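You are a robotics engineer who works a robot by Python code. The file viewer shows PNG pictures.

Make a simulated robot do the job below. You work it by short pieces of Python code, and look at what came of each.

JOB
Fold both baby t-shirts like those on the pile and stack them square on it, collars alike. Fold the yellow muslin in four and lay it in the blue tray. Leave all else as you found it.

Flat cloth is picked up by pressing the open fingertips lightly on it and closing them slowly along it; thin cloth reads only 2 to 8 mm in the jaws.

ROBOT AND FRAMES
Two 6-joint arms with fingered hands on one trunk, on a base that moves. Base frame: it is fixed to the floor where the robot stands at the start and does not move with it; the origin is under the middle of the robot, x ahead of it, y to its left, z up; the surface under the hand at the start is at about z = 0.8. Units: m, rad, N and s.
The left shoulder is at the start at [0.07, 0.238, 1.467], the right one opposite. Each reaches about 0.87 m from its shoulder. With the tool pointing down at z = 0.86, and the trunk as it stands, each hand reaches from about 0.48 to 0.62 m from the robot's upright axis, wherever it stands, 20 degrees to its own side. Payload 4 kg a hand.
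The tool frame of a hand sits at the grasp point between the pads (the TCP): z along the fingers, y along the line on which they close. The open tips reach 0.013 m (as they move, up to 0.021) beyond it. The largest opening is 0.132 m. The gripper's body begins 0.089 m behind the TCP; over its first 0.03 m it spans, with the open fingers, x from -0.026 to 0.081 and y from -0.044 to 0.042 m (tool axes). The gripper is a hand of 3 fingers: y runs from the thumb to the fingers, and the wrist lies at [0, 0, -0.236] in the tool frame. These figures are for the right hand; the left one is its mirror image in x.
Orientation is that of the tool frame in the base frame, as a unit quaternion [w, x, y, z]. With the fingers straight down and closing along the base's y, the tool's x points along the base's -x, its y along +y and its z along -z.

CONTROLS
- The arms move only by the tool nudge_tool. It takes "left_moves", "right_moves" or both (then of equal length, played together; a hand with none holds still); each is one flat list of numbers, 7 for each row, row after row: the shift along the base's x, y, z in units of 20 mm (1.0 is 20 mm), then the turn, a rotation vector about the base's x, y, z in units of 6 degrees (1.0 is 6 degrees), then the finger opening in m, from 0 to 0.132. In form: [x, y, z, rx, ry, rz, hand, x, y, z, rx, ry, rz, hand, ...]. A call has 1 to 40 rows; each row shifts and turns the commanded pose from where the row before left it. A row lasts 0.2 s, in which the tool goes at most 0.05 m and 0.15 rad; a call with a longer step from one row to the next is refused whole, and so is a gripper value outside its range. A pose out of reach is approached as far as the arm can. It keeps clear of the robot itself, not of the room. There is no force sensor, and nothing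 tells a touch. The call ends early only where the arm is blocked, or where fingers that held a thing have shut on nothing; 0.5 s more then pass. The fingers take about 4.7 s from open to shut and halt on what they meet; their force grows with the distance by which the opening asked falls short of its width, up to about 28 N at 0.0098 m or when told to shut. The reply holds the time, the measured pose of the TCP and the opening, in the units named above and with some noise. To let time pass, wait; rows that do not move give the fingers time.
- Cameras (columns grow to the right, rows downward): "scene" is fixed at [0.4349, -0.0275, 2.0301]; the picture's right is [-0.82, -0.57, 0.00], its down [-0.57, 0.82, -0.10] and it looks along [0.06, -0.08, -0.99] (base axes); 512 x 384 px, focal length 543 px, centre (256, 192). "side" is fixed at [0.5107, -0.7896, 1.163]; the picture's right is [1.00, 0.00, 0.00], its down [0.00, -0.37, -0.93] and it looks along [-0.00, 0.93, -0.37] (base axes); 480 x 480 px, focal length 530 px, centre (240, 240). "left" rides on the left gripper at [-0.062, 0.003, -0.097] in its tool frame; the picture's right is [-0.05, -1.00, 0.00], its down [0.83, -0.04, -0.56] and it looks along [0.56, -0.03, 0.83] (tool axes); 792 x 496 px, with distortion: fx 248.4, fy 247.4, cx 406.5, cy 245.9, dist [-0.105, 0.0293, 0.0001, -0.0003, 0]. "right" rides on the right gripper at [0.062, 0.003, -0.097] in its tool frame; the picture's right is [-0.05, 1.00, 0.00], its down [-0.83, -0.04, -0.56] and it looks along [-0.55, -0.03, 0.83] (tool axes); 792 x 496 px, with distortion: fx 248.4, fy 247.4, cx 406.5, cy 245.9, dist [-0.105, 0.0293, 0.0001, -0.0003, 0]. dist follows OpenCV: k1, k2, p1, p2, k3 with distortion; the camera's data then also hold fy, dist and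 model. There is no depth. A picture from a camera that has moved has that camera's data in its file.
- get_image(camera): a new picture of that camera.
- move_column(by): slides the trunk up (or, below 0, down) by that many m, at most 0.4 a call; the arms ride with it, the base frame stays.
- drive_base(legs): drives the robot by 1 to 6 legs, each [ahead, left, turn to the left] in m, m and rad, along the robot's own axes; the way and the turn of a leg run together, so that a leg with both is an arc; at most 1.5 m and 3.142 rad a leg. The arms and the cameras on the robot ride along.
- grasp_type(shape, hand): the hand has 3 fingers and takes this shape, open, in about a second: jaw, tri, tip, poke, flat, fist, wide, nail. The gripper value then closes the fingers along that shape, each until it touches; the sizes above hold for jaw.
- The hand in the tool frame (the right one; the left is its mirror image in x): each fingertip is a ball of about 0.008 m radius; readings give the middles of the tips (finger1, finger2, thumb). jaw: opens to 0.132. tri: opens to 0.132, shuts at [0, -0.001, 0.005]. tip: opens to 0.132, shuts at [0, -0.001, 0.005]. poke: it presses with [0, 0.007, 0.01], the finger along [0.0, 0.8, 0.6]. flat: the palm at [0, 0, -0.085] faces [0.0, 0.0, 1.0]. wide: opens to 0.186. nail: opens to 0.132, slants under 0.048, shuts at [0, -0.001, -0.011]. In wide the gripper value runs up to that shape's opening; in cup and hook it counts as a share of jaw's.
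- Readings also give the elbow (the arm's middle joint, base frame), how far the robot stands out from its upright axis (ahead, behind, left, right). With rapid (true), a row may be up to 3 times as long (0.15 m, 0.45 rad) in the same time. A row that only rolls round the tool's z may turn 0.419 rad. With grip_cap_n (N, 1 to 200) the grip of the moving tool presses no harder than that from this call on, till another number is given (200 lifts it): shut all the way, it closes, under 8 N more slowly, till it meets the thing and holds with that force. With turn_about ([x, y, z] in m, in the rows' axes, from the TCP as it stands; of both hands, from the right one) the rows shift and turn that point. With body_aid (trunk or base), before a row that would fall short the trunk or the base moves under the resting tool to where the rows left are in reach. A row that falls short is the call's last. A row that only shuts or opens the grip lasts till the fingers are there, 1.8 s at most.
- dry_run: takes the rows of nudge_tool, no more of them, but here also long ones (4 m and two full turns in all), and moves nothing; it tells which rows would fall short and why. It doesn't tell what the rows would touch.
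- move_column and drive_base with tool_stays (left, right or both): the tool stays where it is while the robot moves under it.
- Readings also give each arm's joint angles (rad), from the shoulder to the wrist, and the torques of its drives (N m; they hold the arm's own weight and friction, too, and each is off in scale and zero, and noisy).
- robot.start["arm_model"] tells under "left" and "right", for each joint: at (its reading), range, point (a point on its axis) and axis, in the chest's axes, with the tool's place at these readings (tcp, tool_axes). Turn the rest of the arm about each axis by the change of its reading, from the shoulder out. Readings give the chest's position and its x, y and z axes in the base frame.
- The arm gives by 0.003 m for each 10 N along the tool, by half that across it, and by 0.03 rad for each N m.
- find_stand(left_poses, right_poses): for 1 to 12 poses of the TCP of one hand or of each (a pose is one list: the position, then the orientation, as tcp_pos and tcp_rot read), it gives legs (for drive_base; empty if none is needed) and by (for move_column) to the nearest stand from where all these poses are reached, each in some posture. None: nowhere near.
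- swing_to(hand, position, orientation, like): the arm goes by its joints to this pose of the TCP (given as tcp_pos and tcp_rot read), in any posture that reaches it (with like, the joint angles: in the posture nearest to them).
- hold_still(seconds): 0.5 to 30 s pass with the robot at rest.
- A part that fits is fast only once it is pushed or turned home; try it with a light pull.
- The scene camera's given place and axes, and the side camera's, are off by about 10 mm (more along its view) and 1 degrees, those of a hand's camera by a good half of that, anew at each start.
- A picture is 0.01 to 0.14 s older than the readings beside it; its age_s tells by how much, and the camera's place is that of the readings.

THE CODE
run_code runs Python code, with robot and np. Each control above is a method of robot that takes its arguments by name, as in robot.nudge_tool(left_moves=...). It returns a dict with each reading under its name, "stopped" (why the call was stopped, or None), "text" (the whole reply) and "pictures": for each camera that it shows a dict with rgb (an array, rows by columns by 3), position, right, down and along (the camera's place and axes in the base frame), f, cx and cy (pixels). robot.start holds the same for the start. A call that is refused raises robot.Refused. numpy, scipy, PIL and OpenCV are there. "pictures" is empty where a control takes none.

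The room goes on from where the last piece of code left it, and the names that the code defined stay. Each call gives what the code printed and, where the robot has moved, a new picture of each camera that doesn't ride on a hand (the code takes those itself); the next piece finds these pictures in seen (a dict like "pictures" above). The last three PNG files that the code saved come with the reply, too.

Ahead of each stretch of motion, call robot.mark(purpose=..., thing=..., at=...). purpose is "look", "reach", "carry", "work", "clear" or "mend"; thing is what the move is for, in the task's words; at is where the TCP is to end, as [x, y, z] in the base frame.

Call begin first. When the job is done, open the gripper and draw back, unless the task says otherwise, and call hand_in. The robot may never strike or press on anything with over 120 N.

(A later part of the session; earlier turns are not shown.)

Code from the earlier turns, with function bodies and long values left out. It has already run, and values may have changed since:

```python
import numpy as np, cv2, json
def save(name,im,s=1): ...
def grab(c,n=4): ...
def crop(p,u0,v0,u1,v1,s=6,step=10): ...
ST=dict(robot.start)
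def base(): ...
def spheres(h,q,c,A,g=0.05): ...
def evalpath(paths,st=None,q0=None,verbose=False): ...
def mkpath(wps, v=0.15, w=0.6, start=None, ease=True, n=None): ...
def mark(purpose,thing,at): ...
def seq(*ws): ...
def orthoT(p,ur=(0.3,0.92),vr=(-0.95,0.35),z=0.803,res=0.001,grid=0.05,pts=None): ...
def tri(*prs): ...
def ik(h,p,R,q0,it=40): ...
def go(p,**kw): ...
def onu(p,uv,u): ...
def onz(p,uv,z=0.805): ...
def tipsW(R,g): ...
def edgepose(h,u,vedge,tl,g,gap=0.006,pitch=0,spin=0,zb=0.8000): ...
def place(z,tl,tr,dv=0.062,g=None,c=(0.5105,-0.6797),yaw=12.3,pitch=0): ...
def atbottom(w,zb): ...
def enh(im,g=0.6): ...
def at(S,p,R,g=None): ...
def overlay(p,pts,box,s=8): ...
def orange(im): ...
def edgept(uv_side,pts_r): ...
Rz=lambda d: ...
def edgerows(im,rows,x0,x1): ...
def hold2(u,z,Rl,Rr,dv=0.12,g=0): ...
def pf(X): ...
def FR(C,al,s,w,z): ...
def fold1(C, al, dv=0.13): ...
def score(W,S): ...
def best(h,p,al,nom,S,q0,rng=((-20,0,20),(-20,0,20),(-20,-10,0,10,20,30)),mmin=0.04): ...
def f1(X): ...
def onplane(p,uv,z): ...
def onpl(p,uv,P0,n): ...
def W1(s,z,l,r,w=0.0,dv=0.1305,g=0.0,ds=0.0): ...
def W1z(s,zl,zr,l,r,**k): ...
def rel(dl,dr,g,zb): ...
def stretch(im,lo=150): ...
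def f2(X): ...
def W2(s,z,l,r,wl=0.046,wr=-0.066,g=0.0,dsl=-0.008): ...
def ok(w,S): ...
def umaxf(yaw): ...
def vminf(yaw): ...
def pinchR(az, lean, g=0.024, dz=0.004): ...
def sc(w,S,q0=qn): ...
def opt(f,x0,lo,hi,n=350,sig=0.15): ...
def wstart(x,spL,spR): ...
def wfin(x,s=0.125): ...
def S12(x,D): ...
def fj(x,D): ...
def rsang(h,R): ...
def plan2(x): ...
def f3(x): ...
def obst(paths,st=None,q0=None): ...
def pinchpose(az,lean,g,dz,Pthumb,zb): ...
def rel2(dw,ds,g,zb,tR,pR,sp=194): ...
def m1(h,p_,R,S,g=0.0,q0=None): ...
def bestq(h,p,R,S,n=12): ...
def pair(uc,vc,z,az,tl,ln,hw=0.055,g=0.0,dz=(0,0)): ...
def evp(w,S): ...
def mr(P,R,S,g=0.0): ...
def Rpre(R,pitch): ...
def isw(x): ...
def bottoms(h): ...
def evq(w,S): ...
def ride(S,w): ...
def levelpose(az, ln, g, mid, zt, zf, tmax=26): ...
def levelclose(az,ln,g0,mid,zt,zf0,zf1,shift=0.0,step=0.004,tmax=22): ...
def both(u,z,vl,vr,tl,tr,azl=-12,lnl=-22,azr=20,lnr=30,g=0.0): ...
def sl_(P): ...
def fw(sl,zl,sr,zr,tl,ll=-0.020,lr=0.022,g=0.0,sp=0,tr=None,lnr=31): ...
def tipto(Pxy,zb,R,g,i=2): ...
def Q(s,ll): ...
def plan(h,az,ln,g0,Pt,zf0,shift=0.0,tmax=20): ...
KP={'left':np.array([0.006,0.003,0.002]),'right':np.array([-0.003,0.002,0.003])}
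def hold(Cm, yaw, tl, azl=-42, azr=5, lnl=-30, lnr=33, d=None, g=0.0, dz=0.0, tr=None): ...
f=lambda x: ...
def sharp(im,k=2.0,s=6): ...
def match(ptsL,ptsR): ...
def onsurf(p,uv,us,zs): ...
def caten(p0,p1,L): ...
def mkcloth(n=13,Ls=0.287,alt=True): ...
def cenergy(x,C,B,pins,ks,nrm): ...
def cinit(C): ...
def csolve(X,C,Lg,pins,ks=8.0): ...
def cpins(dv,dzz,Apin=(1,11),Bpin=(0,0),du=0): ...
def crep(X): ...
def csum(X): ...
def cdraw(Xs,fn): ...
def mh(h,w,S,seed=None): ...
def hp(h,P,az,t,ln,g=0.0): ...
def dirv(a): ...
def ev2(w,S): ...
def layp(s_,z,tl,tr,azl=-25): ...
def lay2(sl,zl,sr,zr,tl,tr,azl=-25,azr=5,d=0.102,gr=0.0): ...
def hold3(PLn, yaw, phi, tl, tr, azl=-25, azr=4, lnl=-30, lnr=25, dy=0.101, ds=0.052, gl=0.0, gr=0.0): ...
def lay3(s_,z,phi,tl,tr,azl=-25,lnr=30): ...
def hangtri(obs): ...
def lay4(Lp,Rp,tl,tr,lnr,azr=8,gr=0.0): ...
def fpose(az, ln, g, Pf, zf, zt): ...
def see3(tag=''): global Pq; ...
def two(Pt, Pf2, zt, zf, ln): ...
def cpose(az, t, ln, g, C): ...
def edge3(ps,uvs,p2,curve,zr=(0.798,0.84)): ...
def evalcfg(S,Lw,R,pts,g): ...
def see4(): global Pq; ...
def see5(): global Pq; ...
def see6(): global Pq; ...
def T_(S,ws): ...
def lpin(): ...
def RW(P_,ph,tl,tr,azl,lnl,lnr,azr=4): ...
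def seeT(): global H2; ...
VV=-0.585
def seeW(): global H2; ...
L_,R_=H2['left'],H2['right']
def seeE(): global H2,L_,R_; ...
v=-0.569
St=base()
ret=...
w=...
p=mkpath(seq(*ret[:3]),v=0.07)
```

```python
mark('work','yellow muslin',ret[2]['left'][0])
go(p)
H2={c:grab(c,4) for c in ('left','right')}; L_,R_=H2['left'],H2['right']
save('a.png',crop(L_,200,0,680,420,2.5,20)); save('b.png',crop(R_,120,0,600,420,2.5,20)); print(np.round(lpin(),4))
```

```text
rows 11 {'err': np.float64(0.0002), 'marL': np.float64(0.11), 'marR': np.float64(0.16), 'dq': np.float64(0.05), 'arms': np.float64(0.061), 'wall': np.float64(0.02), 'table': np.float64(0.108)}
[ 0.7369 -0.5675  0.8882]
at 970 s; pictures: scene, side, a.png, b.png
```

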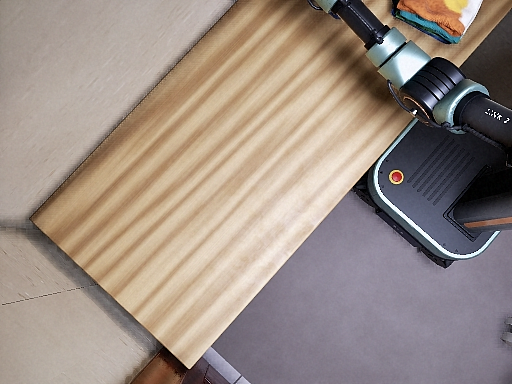

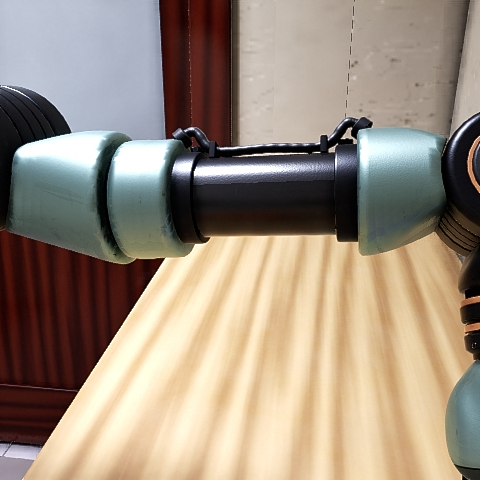

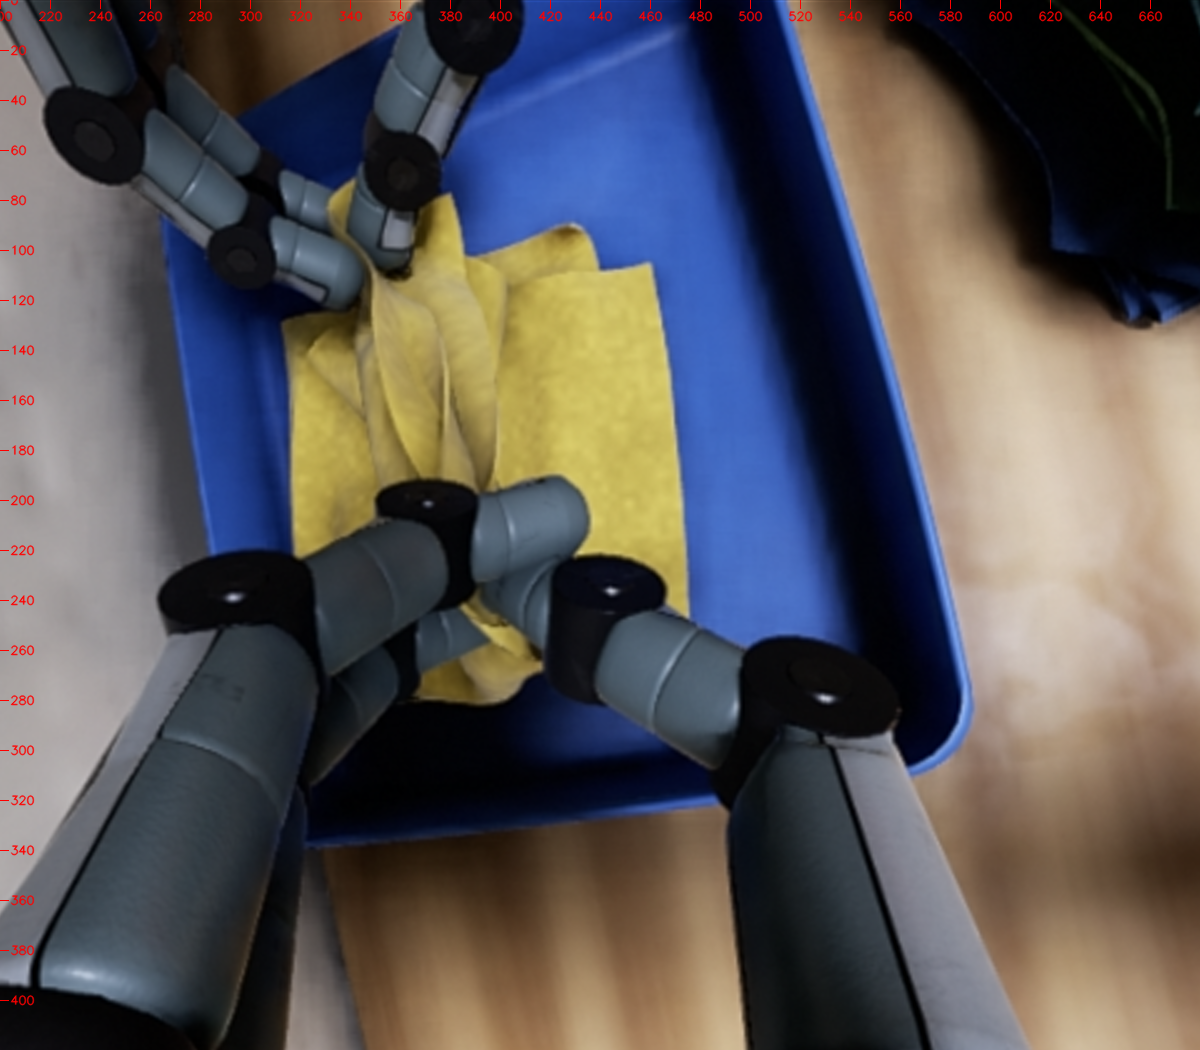

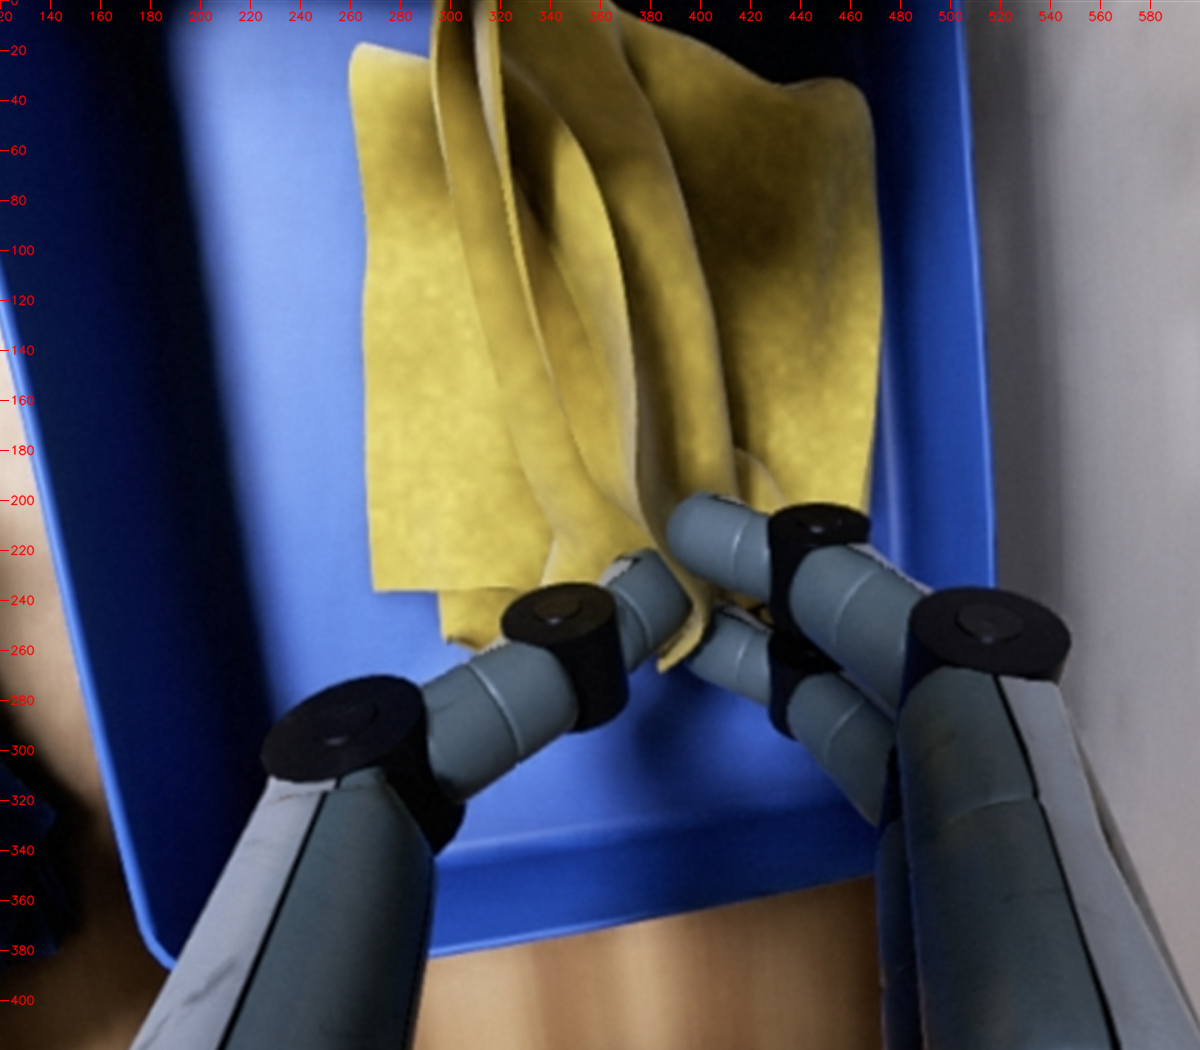

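```python
for c,n in ((L_,'a.png'),(R_,'b.png')):
    save(n,orthoT(c,(0.64,0.87),(-0.76,-0.50),0.815,0.00025,0.02))
save('c.png',crop(L_,300,60,480,220,6,10))
```

```text
at 970 s; pictures: a.png, b.png, c.png
```

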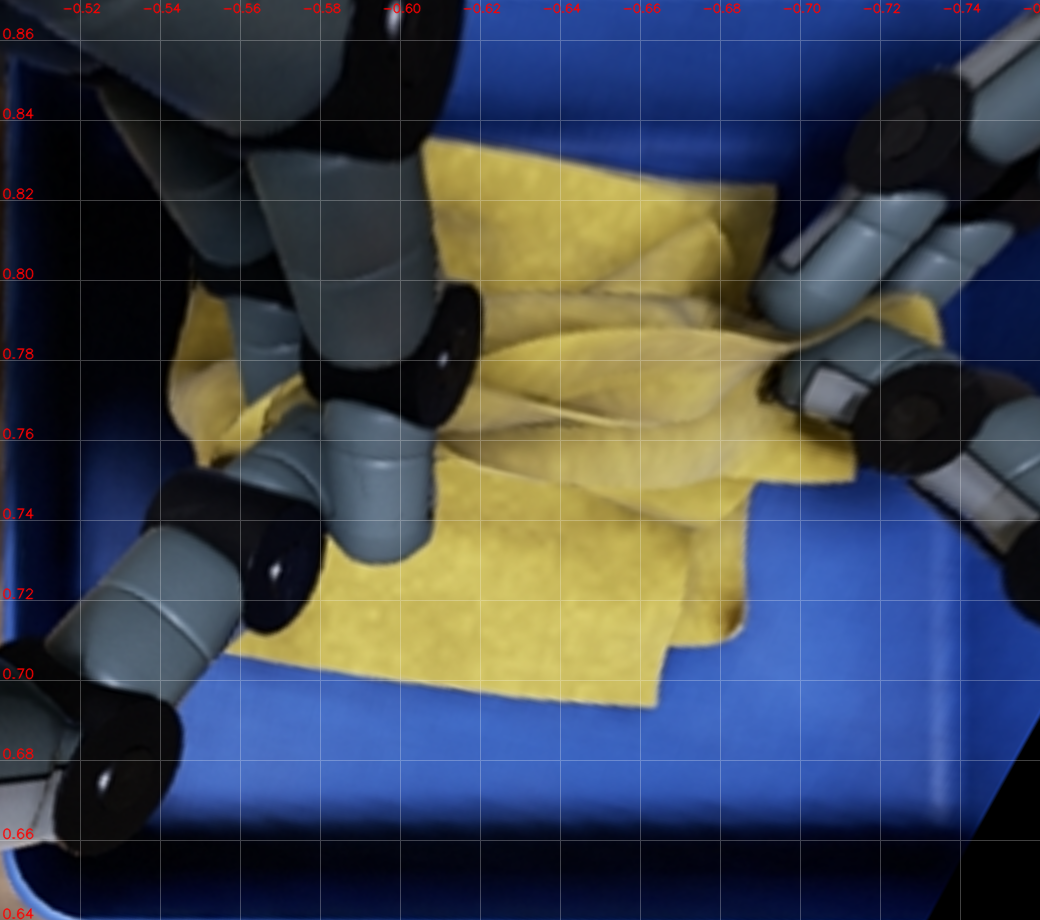

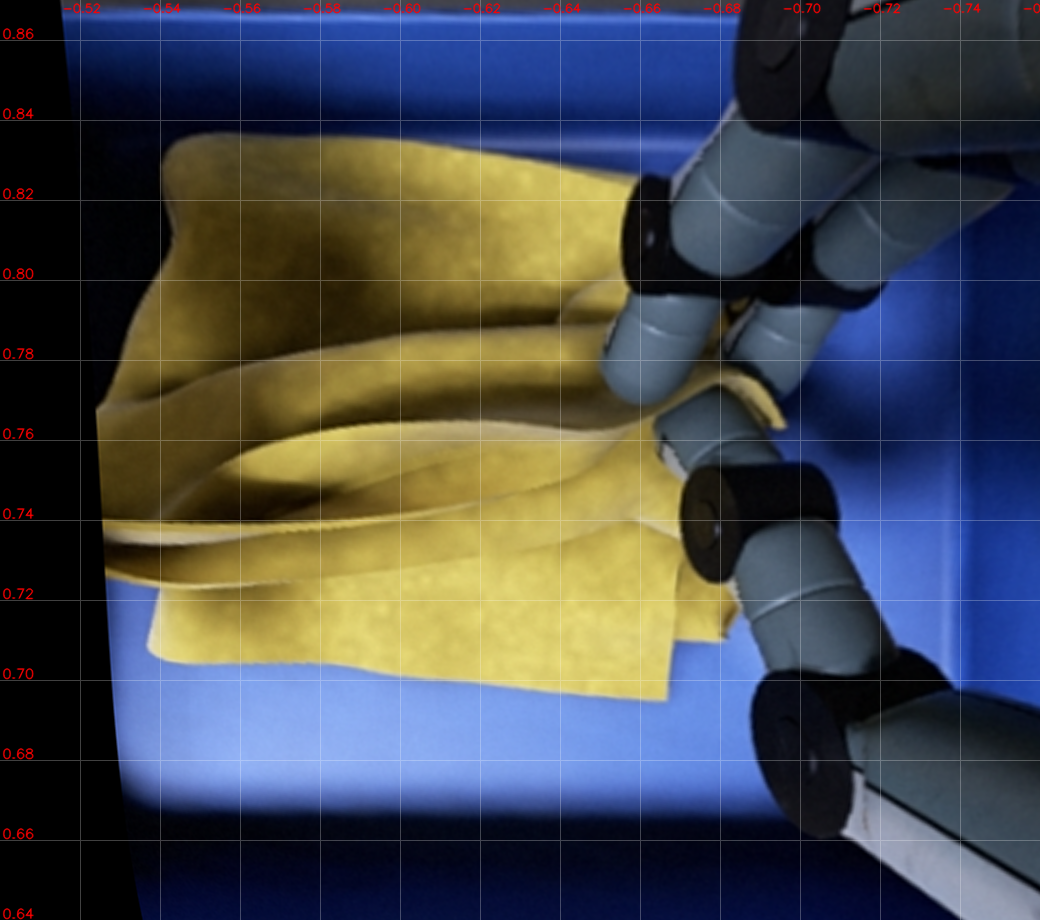

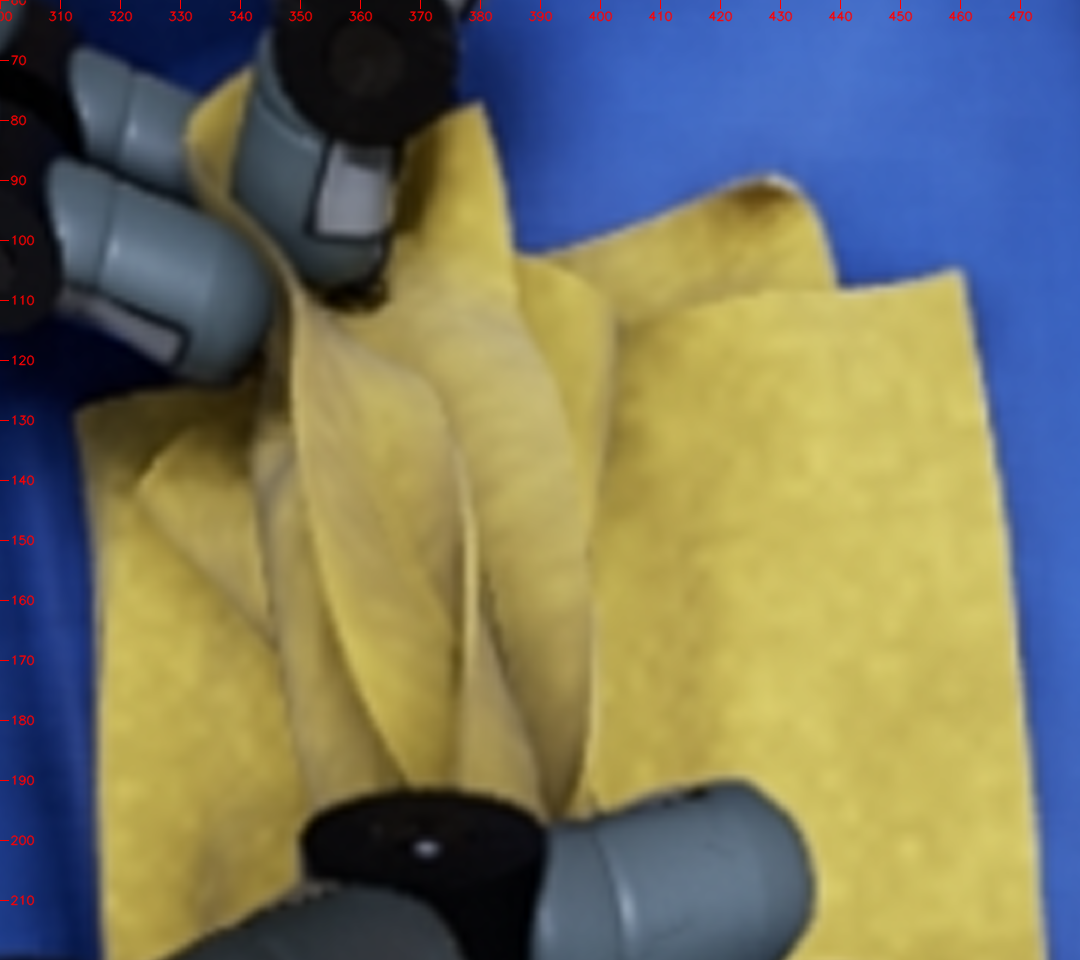

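```python
St=base(); qc={h:np.array(ST[h+'_joint angles']) for h in('left','right')}
up=[RW((0.775,v,0.934),66,29,22,-33,-30,28),RW((0.812,v,0.970),86,37,29,-39,-30,31),RW((0.826,v,0.958),88,40,33,-41,-30,32),RW((0.823,v,0.940),84,40,33,-41,-30,32)]
def wallclr(w):
    c,A=St; o=[]
    for h in w:
        q,e,m=ik(h,A.T@(w[h][0]-c),A.T@w[h][1],qc[h],it=80); S=spheres(h,q,c,A,w[h][2]); o.append(round(float((0.875-S[:,0]-S[:,3]).min()),3))
    return o
for w in up: print(ev2(w,St),obst({h:[w[h]] for h in w}),wallclr(w))
```

```text
(0.16, 0.17, 0.0001, 0.069, 0.02, 0.139) {'pile': 0.114, 'tray': 0.05} [0.075, 0.065]
(0.21, 0.18, 0.0, 0.07, 0.02, 0.165) {'pile': 0.119, 'tray': 0.07} [0.04, 0.044]
(0.21, 0.18, 0.0, 0.07, 0.02, 0.15) {'pile': 0.11, 'tray': 0.057} [0.027, 0.031]
(0.16, 0.18, 0.0, 0.071, 0.02, 0.132) {'pile': 0.104, 'tray': 0.039} [0.03, 0.031]
at 970 s; pictures: none, as the robot has not moved
```

```python
up=[RW((0.775,v,0.934),66,29,22,-33,-30,28),RW((0.814,v,0.972),86,37,29,-39,-30,31),RW((0.829,v,0.962),88,40,33,-41,-30,32),RW((0.826,v,0.942),84,40,33,-41,-30,32)]
p=mkpath(seq(*up),v=0.08)
mark('mend','yellow muslin',up[-1]['left'][0])
go(p)
H2={c:grab(c,4) for c in ('left','right')}; L_,R_=H2['left'],H2['right']
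save('a.png',crop(L_,320,0,720,360,3,20)); save('b.png',crop(R_,100,0,500,360,3,20)); print(np.round(lpin(),4))
save('c.png',orthoT(L_,(0.64,0.87),(-0.76,-0.50),0.812,0.00025,0.02))
```

```text
rows 11 {'err': np.float64(0.0002), 'marL': np.float64(0.11), 'marR': np.float64(0.16), 'dq': np.float64(0.19), 'arms': np.float64(0.062), 'wall': np.float64(0.02), 'table': np.float64(0.112)}
[ 0.8253 -0.5692  0.9427]
at 974 s; pictures: scene, side, a.png, b.png, c.png
```

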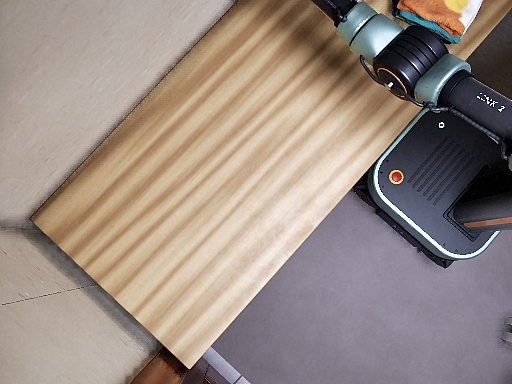

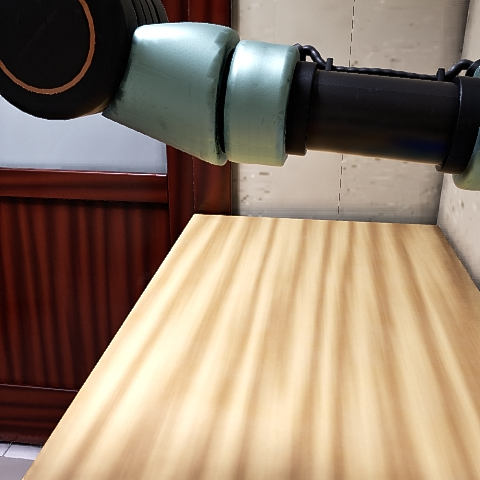

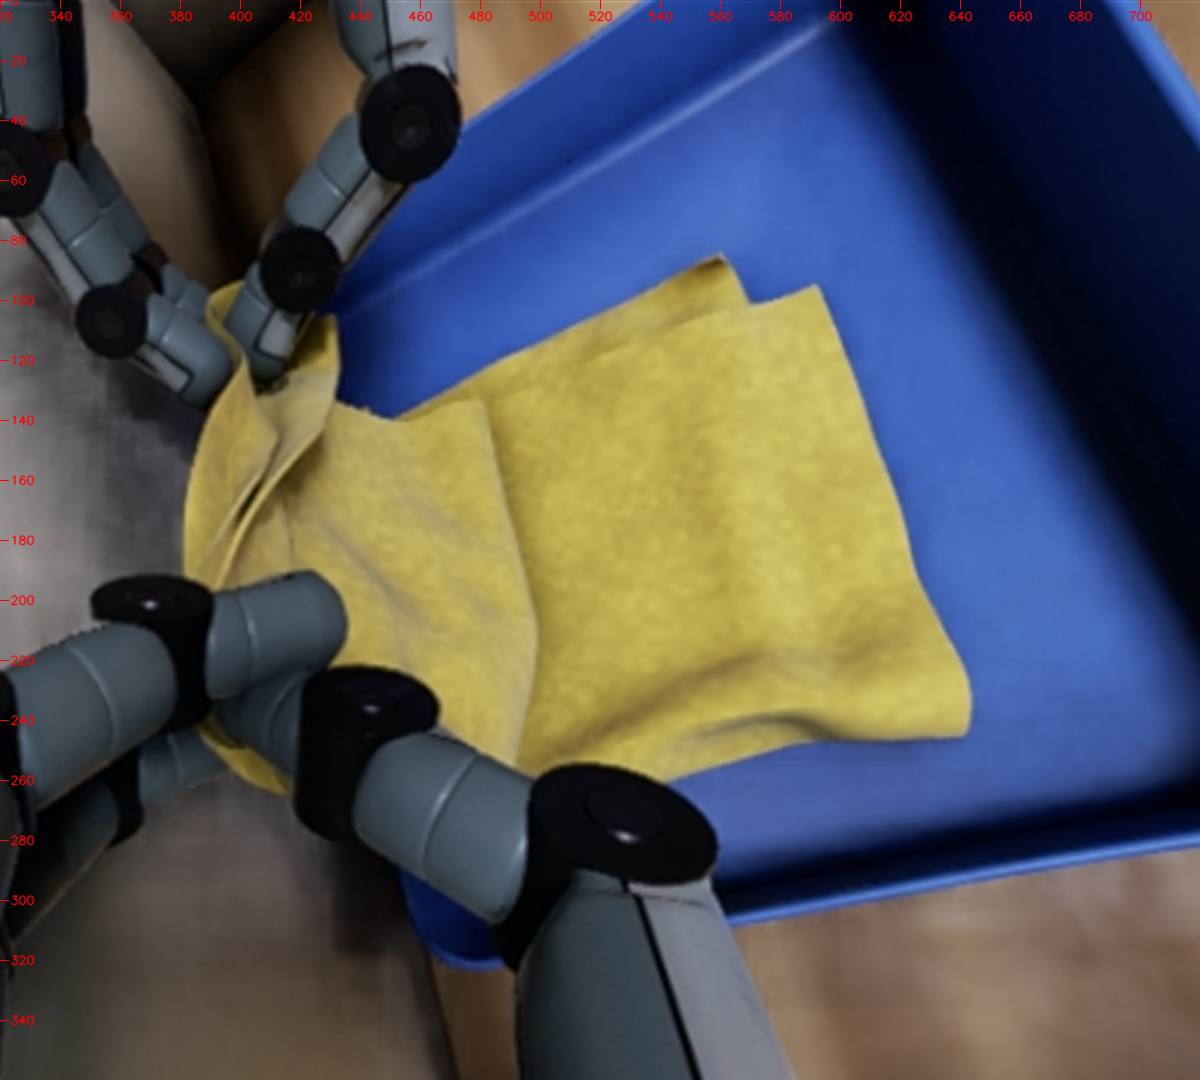

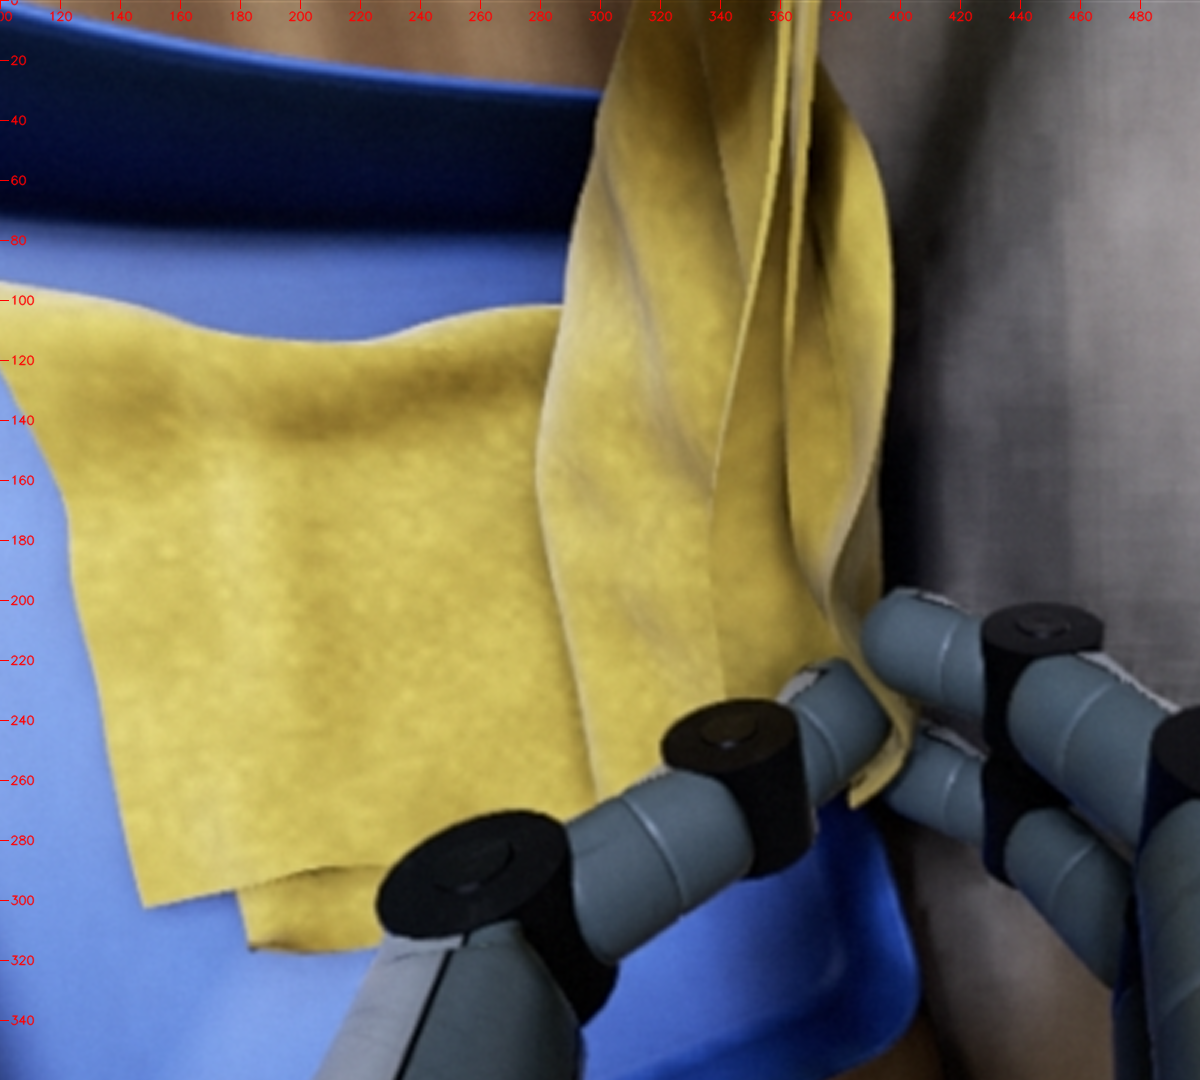

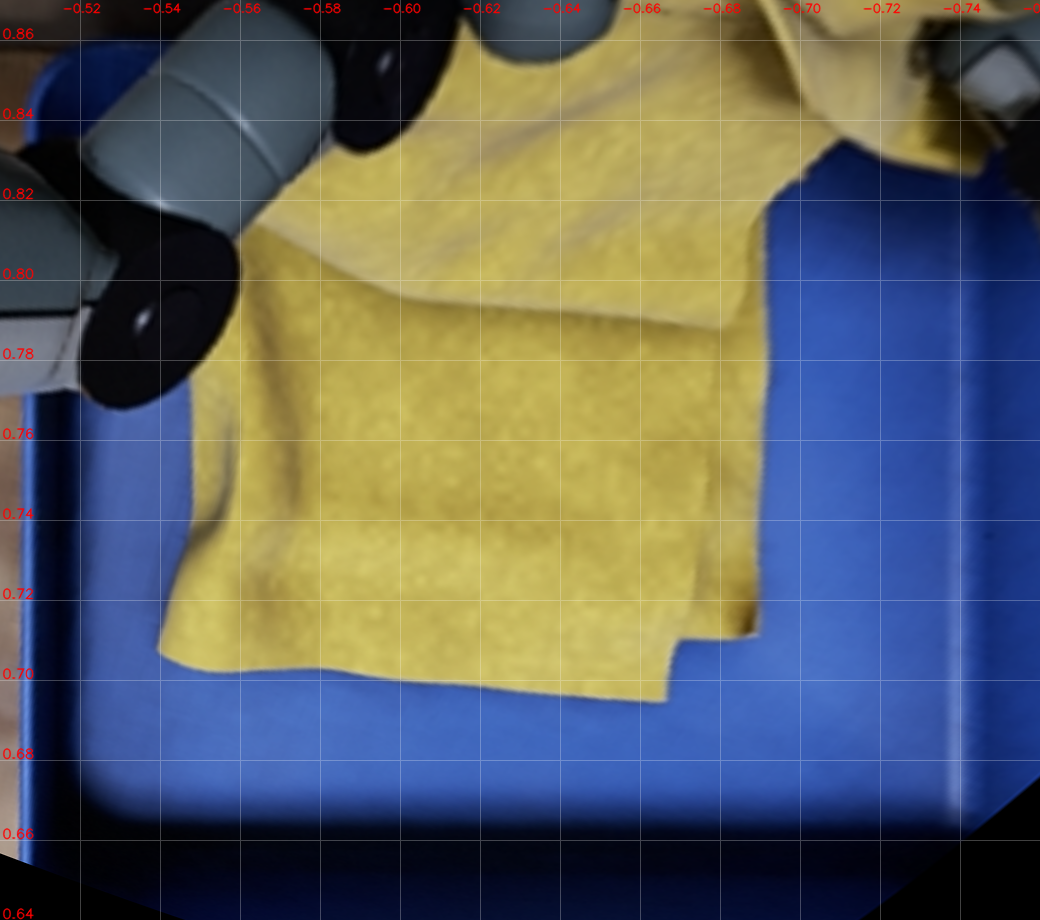

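```python
print('bulge',tri((L_,(499,210)),(R_,(279,158))))
for z in (0.82,0.83,0.84,0.85): print(z,onz(L_,(482,134),z),onz(L_,(452,140),z),onz(R_,(299,262),z))
print('B corner',tri((L_,(592.5,95)),(R_,(148,302.5))))
print('A corner',tri((L_,(560,84)),(R_,(183,316))))
print('A/B step',tri((L_,(570,101)),(R_,(178,296))))
print(KP)
save('a.png',crop(L_,380,80,520,280,6,10))
```

```text
bulge (array([ 0.7938, -0.5964,  0.8311]), array([0.0005, 0.0005]))
0.82 [ 0.7865 -0.6752  0.82  ] [ 0.8152 -0.685   0.82  ] [ 0.7883 -0.6689  0.82  ]
0.83 [ 0.7856 -0.6691  0.83  ] [ 0.813  -0.6785  0.83  ] [ 0.788 -0.669  0.83 ]
0.84 [ 0.7847 -0.6631  0.84  ] [ 0.8109 -0.6719  0.84  ] [ 0.7877 -0.6691  0.84  ]
0.85 [ 0.7838 -0.657   0.85  ] [ 0.8087 -0.6654  0.85  ] [ 0.7874 -0.6692  0.85  ]
B corner (array([ 0.694 , -0.6667,  0.8103]), array([0., 0.]))
A corner (array([ 0.7144, -0.6807,  0.8255]), array([0., 0.]))
A/B step (array([ 0.7113, -0.6681,  0.8152]), array([0.0002, 0.0002]))
{'left': array([0.006, 0.003, 0.002]), 'right': array([0.   , 0.001, 0.003])}
at 974 s; pictures: a.png
```

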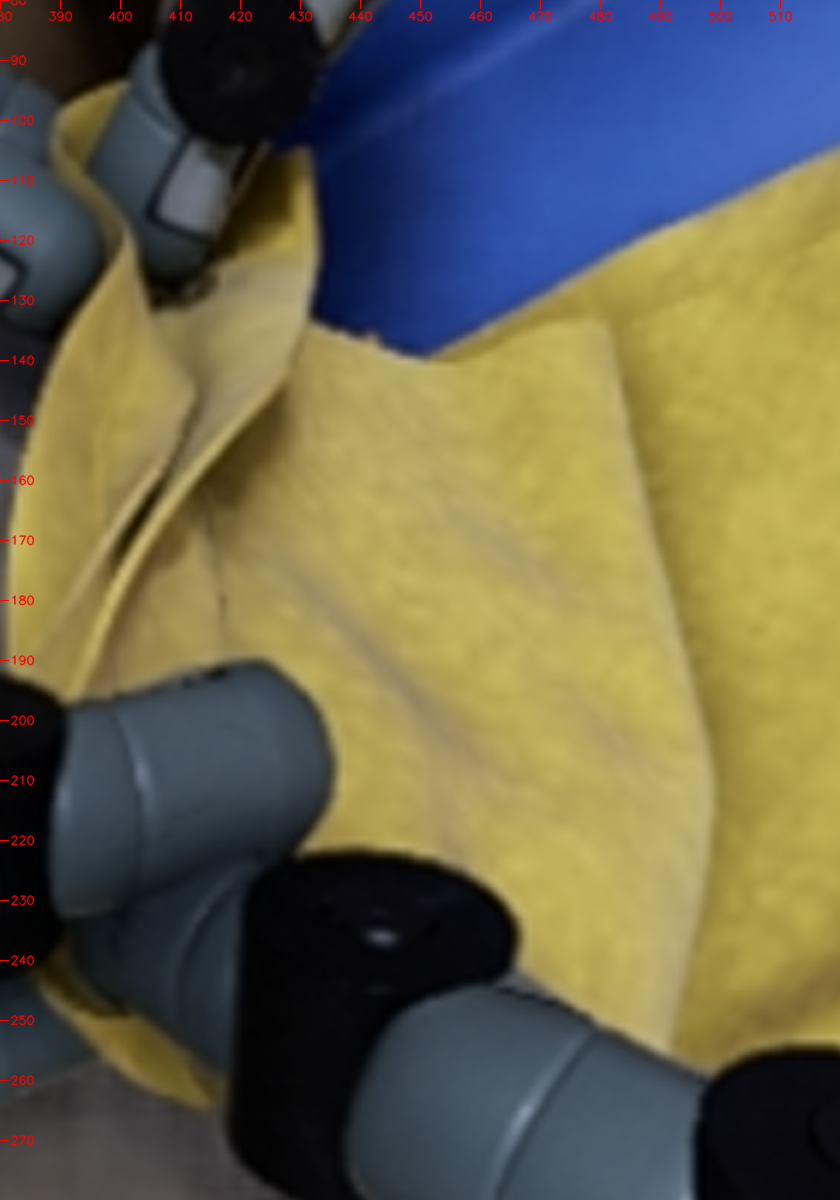

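```python
ws=[RW((0.820,-0.578,0.990),93,39,31,-42,-30,32),RW((0.782,VV,1.038),97,38,29,-43,-31,32),RW((0.740,VV,1.082),93,38,27,-44,-33,33),RW((0.705,VV,1.106),90,39,27,-44,-34,34),RW((0.678,VV,1.108),90,40,27,-45,-34,34)]
p=mkpath(seq(*ws),v=0.09)
print(len(p['left']), obst(p))
mark('mend','yellow muslin',ws[-1]['left'][0])
go(p)
robot.hold_still(seconds=0.6)
H2={c:grab(c,4) for c in ('left','right')}; L_,R_=H2['left'],H2['right']
save('a.png',crop(L_,420,140,560,300,7,10)); save('b.png',crop(R_,270,110,410,270,7,10)); print(np.round(lpin(),4))
```

```text
15 {'pile': 0.109, 'tray': 0.05}
rows 15 {'err': np.float64(0.0002), 'marL': np.float64(0.08), 'marR': np.float64(0.13), 'dq': np.float64(0.11), 'arms': np.float64(0.07), 'wall': np.float64(0.02), 'table': np.float64(0.143)}
[ 0.677  -0.5848  1.1087]
at 980 s; pictures: scene, side, a.png, b.png
```

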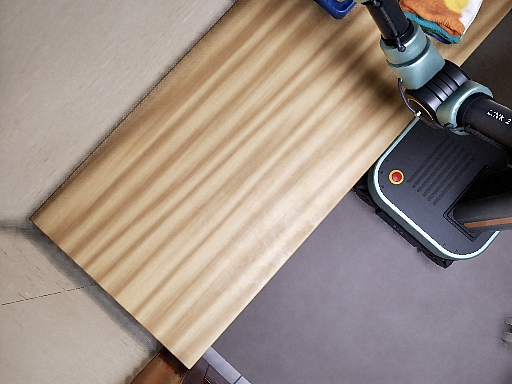

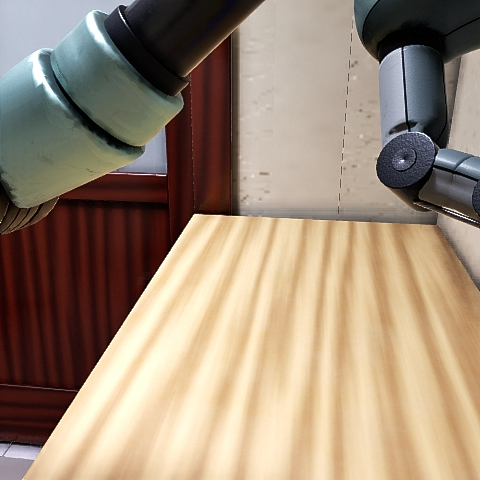

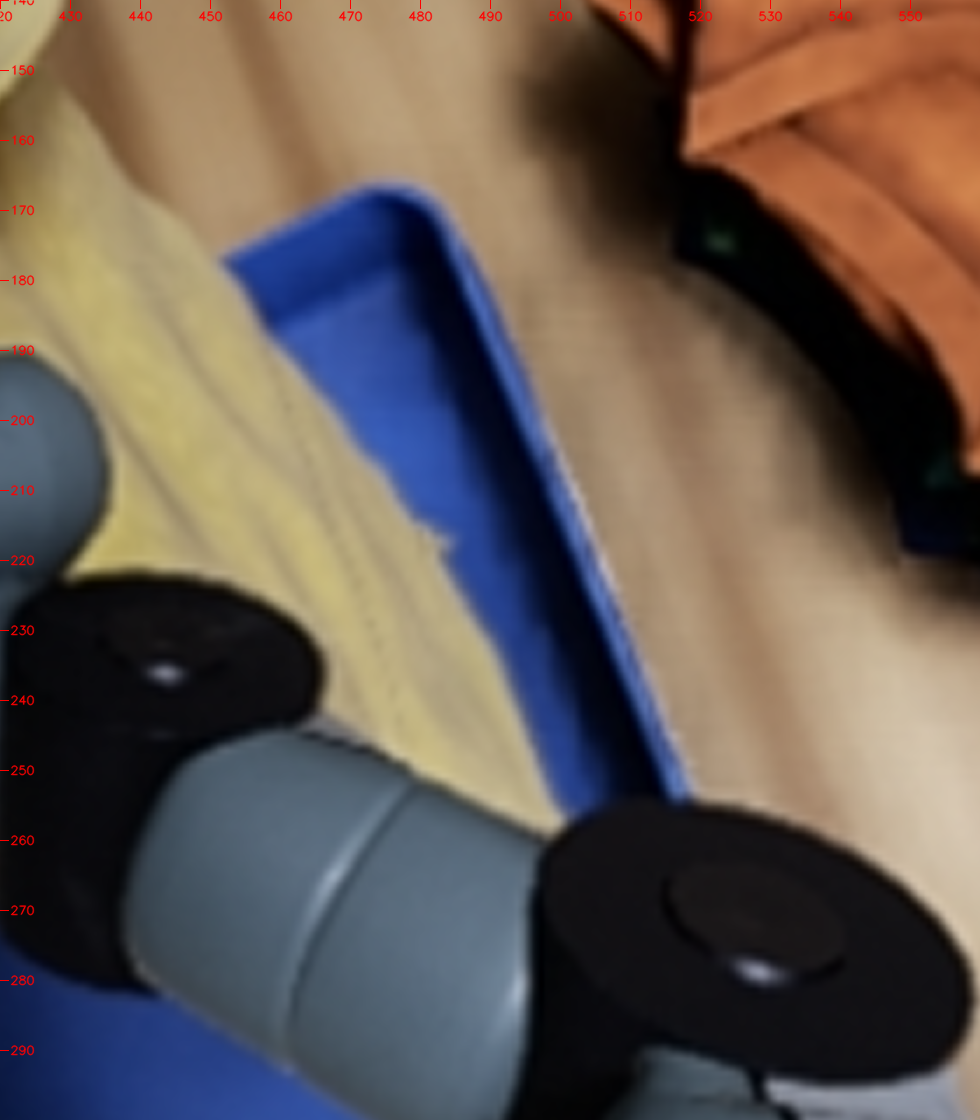

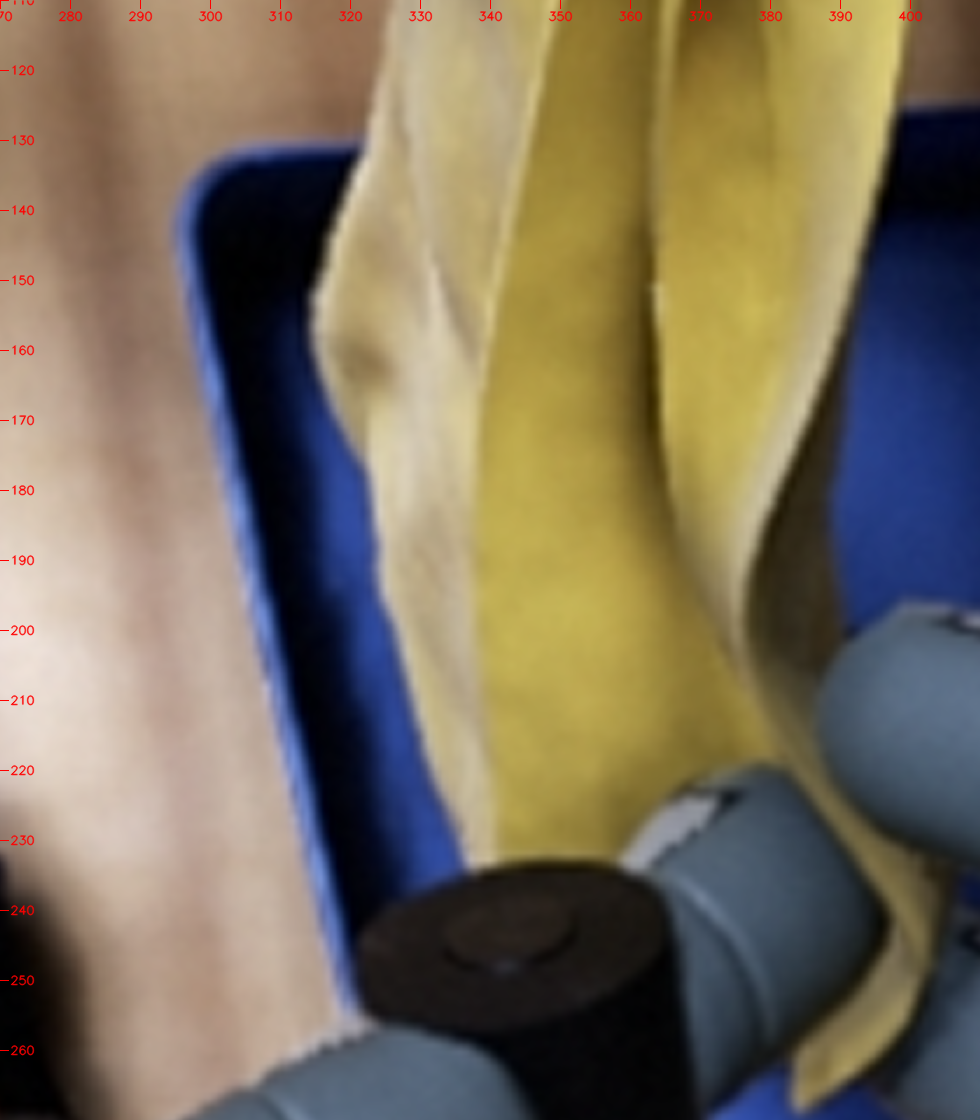

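```python
ws=[RW((0.704,VV,1.092),92,39,27,-44,-34,34),RW((0.740,VV,1.060),93,37,27,-44,-33,33),RW((0.780,VV,1.020),93,36,27,-42,-31,32)]
p=mkpath(seq(*ws),v=0.10)
print(len(p['left']), obst(p))
mark('work','yellow muslin',ws[-1]['left'][0])
go(p); seeE()
for c,n in ((L_,'b.png'),(R_,'c.png')):
    save(n,orthoT(c,(0.62,0.84),(-0.76,-0.50),0.812,0.00025,0.02))
```

```text
8 {'pile': 0.116, 'tray': 0.124}
rows 8 {'err': np.float64(0.0), 'marL': np.float64(0.09), 'marR': np.float64(0.13), 'dq': np.float64(0.1), 'arms': np.float64(0.07), 'wall': np.float64(0.02), 'table': np.float64(0.184)}
[ 0.779  -0.5841  1.0203]
at 982 s; pictures: scene, side, a.png, b.png, c.png
```

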